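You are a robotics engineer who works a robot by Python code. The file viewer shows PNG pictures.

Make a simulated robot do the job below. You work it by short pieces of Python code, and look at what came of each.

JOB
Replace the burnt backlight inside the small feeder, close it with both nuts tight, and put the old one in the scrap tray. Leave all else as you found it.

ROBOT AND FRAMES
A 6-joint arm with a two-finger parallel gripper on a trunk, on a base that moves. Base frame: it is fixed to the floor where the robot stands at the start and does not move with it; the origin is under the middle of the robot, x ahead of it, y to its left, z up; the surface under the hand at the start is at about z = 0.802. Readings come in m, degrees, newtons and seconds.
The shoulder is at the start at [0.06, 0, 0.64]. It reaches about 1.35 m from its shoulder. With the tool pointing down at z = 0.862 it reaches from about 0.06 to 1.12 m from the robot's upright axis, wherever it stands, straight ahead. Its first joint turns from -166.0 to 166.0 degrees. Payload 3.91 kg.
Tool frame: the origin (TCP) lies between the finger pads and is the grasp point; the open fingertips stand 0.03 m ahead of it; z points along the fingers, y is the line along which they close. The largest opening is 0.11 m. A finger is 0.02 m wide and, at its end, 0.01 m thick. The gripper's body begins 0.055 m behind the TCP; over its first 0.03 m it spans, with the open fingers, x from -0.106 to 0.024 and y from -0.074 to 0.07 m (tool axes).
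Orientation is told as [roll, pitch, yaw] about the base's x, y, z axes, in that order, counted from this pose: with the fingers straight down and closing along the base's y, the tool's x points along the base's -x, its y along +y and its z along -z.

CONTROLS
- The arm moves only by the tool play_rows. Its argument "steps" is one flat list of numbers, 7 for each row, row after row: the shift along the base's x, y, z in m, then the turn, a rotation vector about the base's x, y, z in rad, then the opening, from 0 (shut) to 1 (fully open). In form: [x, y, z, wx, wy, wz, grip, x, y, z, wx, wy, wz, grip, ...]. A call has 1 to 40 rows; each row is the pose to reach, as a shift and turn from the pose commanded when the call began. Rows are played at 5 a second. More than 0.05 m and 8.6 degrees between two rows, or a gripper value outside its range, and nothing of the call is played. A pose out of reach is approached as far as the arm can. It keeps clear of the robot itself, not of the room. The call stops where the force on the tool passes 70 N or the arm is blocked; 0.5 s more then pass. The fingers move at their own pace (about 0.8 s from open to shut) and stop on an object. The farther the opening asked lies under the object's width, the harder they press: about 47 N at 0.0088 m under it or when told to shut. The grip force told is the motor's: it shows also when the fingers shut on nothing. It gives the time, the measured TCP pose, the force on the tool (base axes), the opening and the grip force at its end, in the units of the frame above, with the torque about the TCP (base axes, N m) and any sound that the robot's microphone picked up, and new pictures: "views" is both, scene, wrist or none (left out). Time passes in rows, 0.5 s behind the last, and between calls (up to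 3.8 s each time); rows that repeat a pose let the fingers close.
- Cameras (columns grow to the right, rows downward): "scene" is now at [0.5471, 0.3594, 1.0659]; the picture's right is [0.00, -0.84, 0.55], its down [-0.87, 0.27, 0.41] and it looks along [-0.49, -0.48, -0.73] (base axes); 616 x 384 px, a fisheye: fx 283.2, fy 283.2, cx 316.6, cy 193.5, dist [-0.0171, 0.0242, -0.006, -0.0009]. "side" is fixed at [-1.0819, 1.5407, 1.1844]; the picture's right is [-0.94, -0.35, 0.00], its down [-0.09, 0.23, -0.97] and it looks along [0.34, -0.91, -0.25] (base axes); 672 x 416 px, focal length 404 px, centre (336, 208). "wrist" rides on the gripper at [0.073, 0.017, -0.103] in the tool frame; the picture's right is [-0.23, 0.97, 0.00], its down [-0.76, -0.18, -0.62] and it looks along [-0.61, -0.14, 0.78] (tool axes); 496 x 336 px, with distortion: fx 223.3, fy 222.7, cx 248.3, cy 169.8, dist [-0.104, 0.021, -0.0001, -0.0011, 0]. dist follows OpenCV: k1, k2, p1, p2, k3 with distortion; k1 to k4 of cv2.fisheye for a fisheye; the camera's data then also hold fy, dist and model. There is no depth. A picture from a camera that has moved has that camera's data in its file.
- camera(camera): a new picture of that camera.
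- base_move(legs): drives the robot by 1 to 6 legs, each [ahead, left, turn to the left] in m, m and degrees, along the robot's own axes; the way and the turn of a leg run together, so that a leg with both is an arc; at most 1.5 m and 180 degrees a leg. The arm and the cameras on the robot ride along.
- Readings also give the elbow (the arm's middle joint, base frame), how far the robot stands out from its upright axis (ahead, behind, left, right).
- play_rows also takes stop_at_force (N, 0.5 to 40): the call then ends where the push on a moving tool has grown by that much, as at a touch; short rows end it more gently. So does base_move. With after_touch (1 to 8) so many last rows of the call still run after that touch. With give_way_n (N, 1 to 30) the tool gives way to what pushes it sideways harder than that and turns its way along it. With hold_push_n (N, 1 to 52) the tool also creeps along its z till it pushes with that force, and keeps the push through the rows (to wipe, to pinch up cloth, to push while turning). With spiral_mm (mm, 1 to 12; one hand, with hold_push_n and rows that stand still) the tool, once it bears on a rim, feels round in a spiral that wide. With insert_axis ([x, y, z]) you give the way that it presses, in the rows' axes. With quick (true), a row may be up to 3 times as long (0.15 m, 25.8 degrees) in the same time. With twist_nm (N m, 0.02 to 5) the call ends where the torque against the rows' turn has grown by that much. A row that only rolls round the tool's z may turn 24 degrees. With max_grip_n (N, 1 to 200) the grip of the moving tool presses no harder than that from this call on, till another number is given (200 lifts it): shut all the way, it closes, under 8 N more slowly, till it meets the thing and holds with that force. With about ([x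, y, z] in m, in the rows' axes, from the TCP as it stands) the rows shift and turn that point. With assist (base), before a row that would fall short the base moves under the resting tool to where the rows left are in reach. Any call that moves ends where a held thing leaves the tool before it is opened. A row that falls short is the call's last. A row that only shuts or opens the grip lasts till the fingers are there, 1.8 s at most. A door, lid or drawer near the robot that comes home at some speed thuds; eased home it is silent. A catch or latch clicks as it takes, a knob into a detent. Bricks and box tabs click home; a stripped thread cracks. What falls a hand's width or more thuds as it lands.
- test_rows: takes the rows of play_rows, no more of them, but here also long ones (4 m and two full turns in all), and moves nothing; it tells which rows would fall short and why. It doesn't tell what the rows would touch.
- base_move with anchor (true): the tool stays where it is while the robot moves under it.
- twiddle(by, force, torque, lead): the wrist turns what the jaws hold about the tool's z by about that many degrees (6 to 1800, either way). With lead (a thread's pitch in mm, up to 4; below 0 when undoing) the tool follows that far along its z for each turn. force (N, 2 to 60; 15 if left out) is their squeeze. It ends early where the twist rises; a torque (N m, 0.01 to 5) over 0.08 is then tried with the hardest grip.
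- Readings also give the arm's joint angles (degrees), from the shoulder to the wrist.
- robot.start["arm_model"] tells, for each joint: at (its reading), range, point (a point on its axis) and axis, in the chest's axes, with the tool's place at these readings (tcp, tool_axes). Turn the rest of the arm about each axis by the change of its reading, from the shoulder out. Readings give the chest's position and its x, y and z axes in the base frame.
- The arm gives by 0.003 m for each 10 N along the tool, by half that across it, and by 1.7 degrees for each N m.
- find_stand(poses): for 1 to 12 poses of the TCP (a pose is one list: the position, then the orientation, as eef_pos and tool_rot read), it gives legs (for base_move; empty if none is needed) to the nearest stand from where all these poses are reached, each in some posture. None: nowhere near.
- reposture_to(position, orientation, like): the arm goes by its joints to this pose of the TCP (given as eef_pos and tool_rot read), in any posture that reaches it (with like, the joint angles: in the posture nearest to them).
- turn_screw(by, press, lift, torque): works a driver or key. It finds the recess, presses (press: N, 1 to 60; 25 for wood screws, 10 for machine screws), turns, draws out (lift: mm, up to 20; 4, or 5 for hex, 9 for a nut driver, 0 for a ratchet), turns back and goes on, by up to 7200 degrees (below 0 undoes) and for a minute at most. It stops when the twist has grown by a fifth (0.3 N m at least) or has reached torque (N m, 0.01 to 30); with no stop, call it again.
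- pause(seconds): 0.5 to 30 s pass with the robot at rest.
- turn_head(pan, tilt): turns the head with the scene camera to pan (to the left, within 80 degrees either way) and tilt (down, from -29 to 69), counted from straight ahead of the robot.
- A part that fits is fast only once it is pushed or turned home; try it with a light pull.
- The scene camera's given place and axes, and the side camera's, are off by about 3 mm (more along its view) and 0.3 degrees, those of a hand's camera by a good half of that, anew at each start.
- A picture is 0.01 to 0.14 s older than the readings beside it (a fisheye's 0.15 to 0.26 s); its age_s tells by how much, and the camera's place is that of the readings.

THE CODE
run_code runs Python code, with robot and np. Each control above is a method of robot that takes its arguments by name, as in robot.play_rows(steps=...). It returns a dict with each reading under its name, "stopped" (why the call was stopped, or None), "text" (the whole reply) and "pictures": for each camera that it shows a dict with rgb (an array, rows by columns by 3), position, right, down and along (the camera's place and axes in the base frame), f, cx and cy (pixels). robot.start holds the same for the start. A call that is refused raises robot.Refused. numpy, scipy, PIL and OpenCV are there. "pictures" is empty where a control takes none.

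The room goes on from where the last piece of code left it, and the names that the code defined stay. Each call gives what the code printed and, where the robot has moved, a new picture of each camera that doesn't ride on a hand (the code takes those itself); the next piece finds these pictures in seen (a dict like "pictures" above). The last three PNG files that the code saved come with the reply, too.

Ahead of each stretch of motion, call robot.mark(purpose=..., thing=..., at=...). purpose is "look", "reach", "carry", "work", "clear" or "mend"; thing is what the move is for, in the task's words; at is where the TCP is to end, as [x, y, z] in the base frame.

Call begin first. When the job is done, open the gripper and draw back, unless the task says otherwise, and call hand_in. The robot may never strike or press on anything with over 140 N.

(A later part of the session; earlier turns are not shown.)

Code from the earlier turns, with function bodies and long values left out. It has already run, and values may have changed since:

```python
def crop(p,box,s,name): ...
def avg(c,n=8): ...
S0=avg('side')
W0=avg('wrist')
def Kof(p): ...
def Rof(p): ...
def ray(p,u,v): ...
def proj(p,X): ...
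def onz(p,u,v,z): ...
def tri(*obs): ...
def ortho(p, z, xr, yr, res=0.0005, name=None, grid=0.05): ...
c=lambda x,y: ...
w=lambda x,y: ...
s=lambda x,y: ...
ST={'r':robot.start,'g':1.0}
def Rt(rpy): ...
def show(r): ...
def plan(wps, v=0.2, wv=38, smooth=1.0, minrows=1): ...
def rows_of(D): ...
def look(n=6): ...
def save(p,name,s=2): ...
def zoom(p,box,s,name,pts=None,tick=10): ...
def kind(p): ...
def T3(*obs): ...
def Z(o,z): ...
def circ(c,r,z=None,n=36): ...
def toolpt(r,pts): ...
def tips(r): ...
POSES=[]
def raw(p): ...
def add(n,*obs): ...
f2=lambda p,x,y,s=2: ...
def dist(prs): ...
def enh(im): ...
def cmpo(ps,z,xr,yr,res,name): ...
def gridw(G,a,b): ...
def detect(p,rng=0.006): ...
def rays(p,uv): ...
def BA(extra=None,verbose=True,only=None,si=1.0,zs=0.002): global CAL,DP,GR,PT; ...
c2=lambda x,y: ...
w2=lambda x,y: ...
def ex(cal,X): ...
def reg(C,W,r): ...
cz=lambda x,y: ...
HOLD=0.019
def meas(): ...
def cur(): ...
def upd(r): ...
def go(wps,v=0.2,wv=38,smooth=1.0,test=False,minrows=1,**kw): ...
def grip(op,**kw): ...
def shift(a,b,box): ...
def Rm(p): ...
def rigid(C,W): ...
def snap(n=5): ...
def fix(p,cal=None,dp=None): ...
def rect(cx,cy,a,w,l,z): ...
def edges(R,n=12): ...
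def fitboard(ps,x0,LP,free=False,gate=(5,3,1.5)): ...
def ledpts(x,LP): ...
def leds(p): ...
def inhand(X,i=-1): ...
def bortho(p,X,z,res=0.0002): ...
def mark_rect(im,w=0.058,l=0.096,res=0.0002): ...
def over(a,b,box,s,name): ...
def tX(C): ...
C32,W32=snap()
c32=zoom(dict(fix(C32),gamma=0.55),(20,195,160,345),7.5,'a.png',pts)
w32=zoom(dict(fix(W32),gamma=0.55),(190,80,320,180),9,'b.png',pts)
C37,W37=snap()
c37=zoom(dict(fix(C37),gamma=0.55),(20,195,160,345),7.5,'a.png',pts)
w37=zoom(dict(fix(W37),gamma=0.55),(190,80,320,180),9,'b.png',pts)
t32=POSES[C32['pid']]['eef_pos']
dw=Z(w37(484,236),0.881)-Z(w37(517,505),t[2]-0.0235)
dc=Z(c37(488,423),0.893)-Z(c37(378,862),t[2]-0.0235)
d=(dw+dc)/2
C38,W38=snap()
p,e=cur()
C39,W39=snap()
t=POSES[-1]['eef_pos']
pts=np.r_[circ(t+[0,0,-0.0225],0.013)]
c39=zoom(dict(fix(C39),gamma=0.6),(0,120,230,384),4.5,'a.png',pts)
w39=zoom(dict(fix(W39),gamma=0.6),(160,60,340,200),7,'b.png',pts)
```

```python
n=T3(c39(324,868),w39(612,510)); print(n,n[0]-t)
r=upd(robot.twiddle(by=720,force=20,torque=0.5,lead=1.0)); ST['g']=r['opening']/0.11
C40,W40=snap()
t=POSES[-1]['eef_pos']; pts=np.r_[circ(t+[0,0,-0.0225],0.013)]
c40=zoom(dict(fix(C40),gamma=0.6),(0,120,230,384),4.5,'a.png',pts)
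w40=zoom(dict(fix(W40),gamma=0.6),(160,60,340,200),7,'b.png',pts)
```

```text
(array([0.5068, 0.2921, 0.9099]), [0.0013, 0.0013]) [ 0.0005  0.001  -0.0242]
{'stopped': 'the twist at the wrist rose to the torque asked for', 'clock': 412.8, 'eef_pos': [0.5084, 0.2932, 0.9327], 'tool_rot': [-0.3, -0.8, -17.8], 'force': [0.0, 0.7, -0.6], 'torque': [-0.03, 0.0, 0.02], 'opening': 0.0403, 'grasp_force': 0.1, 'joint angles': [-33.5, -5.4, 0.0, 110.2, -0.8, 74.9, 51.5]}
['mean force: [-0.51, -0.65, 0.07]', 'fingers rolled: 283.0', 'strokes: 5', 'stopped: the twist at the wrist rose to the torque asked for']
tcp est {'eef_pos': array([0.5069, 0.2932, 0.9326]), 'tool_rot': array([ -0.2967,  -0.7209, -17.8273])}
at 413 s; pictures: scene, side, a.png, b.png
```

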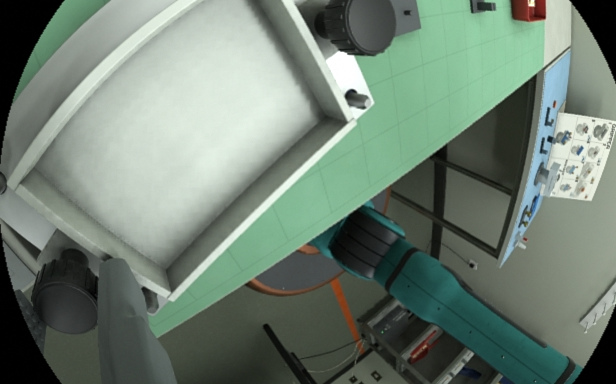

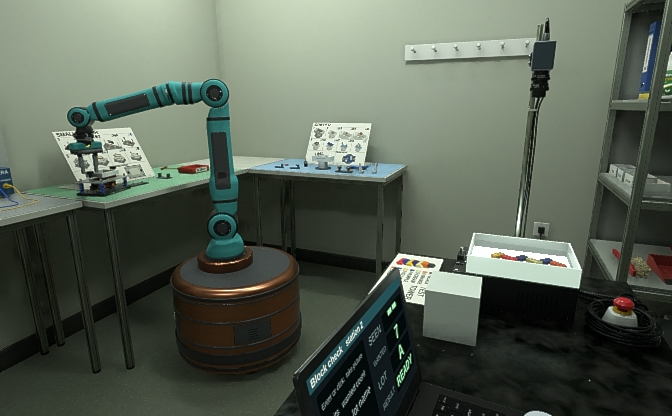

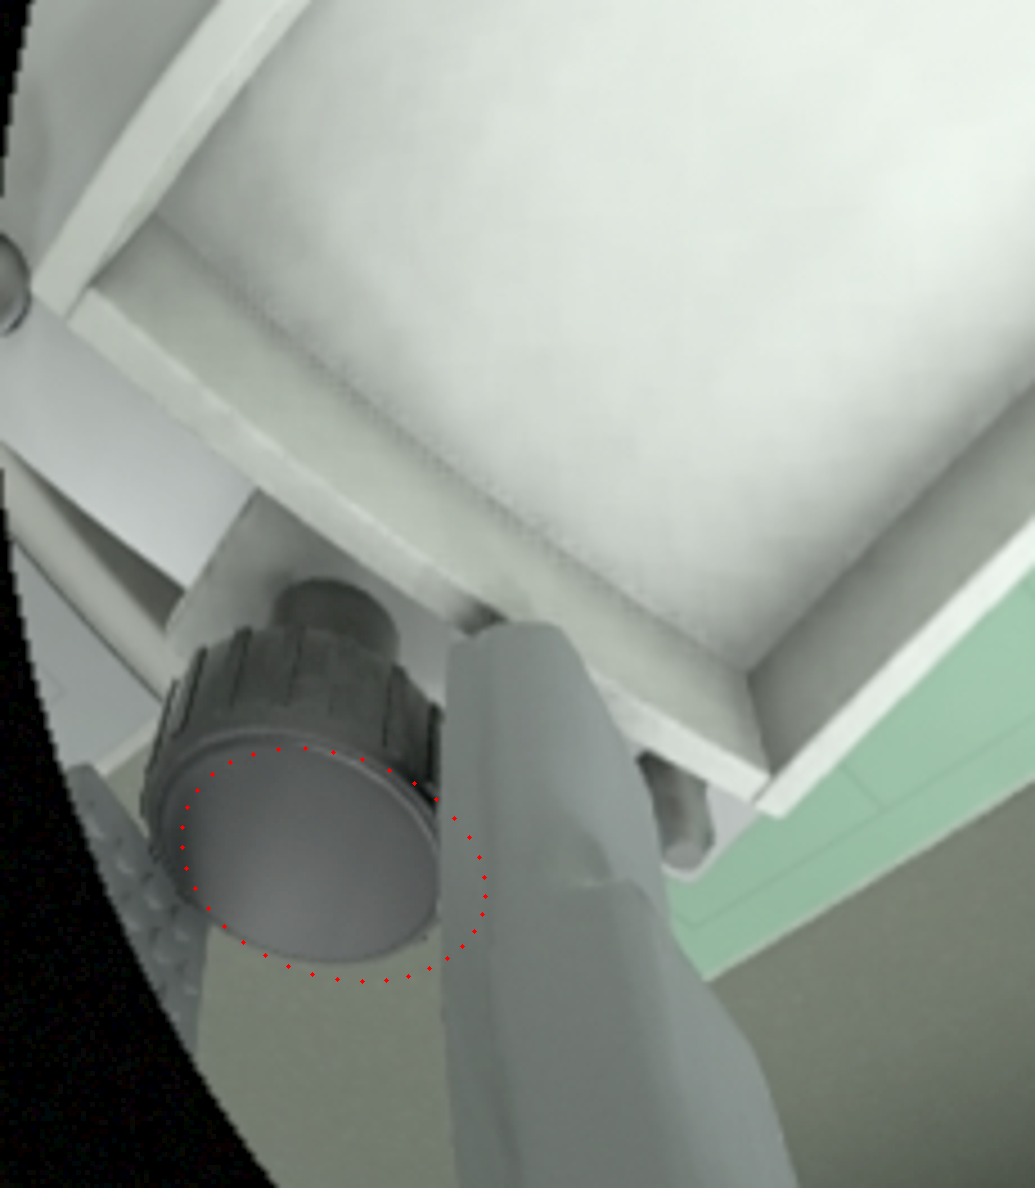

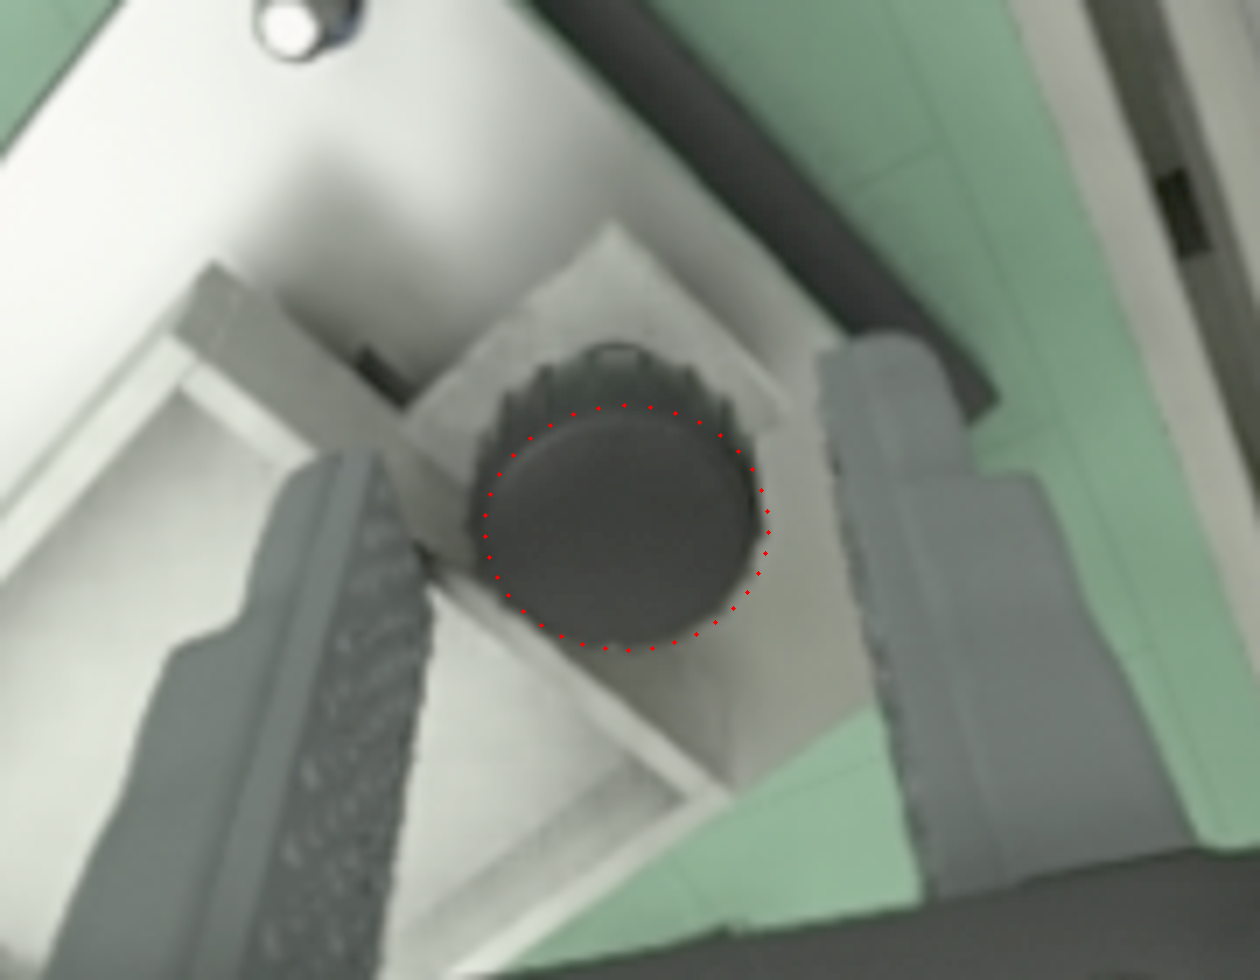

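```python
print('nut A',T3(c40(300,847),w40(615,528)))
p,e=cur()
robot.mark(purpose='clear',thing='closed feeder',at=[0.484,0.408,1.0125])
go([([p[0],p[1],0.97],e[2],0.045,0.09),([0.4839,0.4081,1.0125],0,0.11,0.15)],max_grip_n=200)
```

```text
nut A (array([0.5083, 0.2932, 0.9082]), [0.0019, 0.0019])
{'stopped': None, 'clock': 415.0, 'eef_pos': [0.4832, 0.4074, 1.0139], 'tool_rot': [0.2, 0.2, 0.2], 'force': [0.2, -0.7, 0.8], 'torque': [-0.02, -0.01, 0.02], 'opening': 0.11, 'grasp_force': 0.0, 'joint angles': [-43.9, -1.2, 0.0, 97.4, 0.3, 83.6, 43.7]}
["joints allow a turn about the tool's z of: [120.0, -210.0]"]
at 415 s; pictures: scene, side
```

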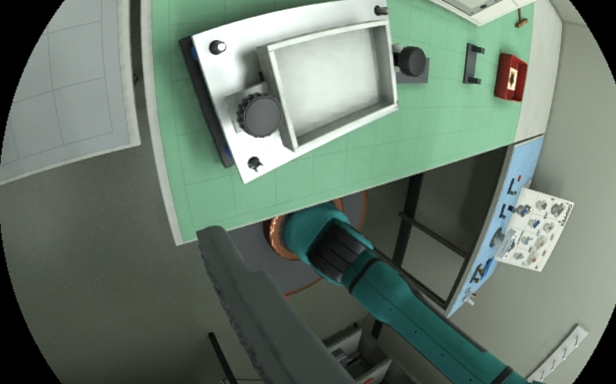

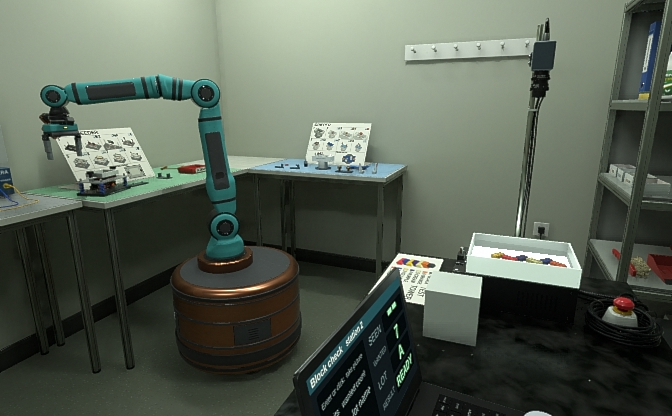

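```python
C41,W41=snap(); S41=avg('side')
cf=zoom(C41,(160,0,560,200),3.5,'a.png')
over(W0,W41,(0,40,230,260),4.5,'b.png')
over(S0,S41,(40,110,230,220),7,'c.png')
```

```text
tcp est {'eef_pos': array([0.4818, 0.4076, 1.0134]), 'tool_rot': array([0.2235, 0.1782, 0.1646])}
at 415 s; pictures: a.png, b.png, c.png
```

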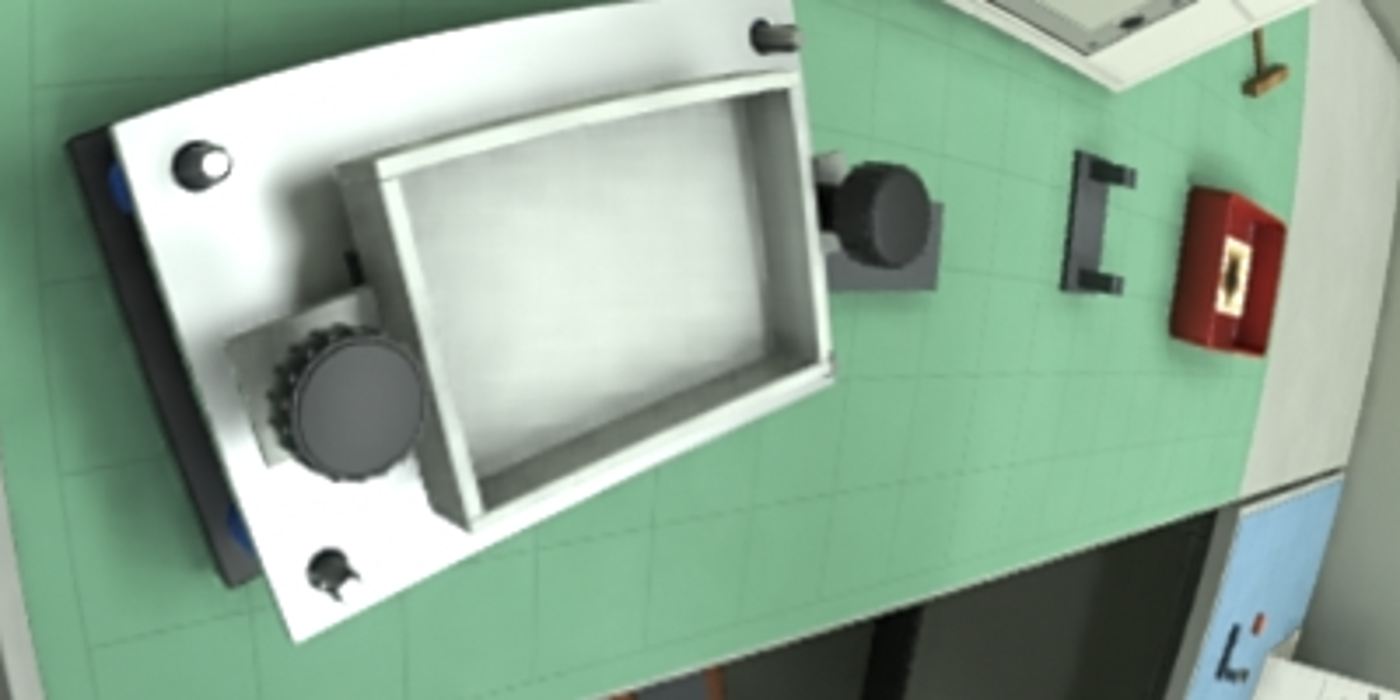

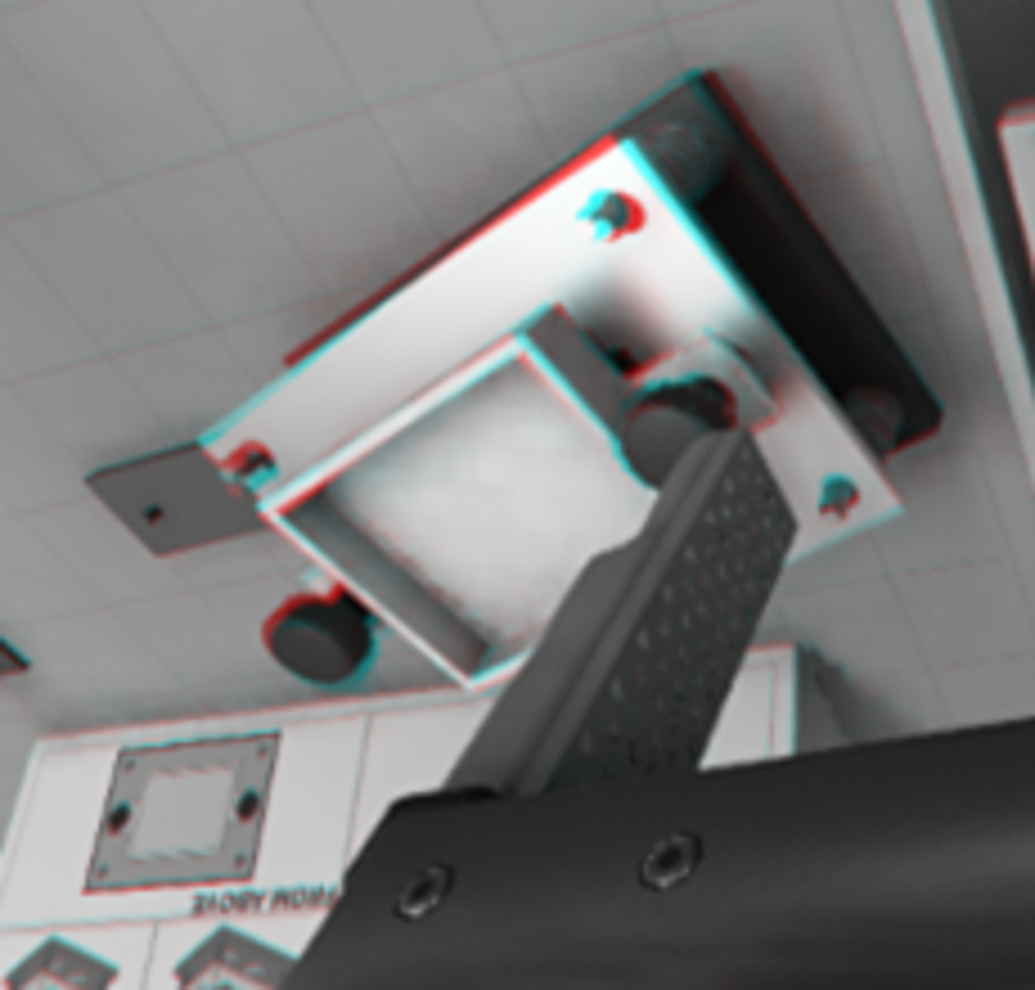

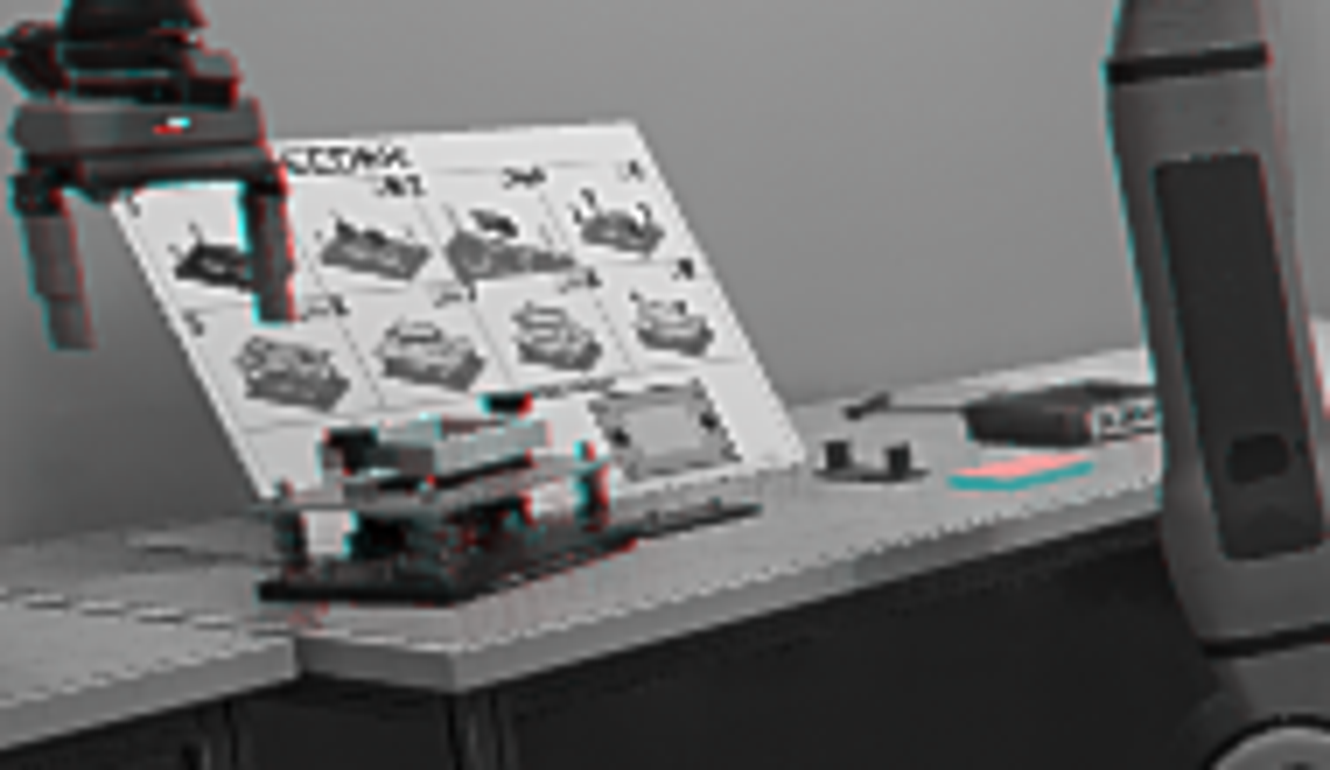

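Request:
hand_in()

```text
Handed in.
```

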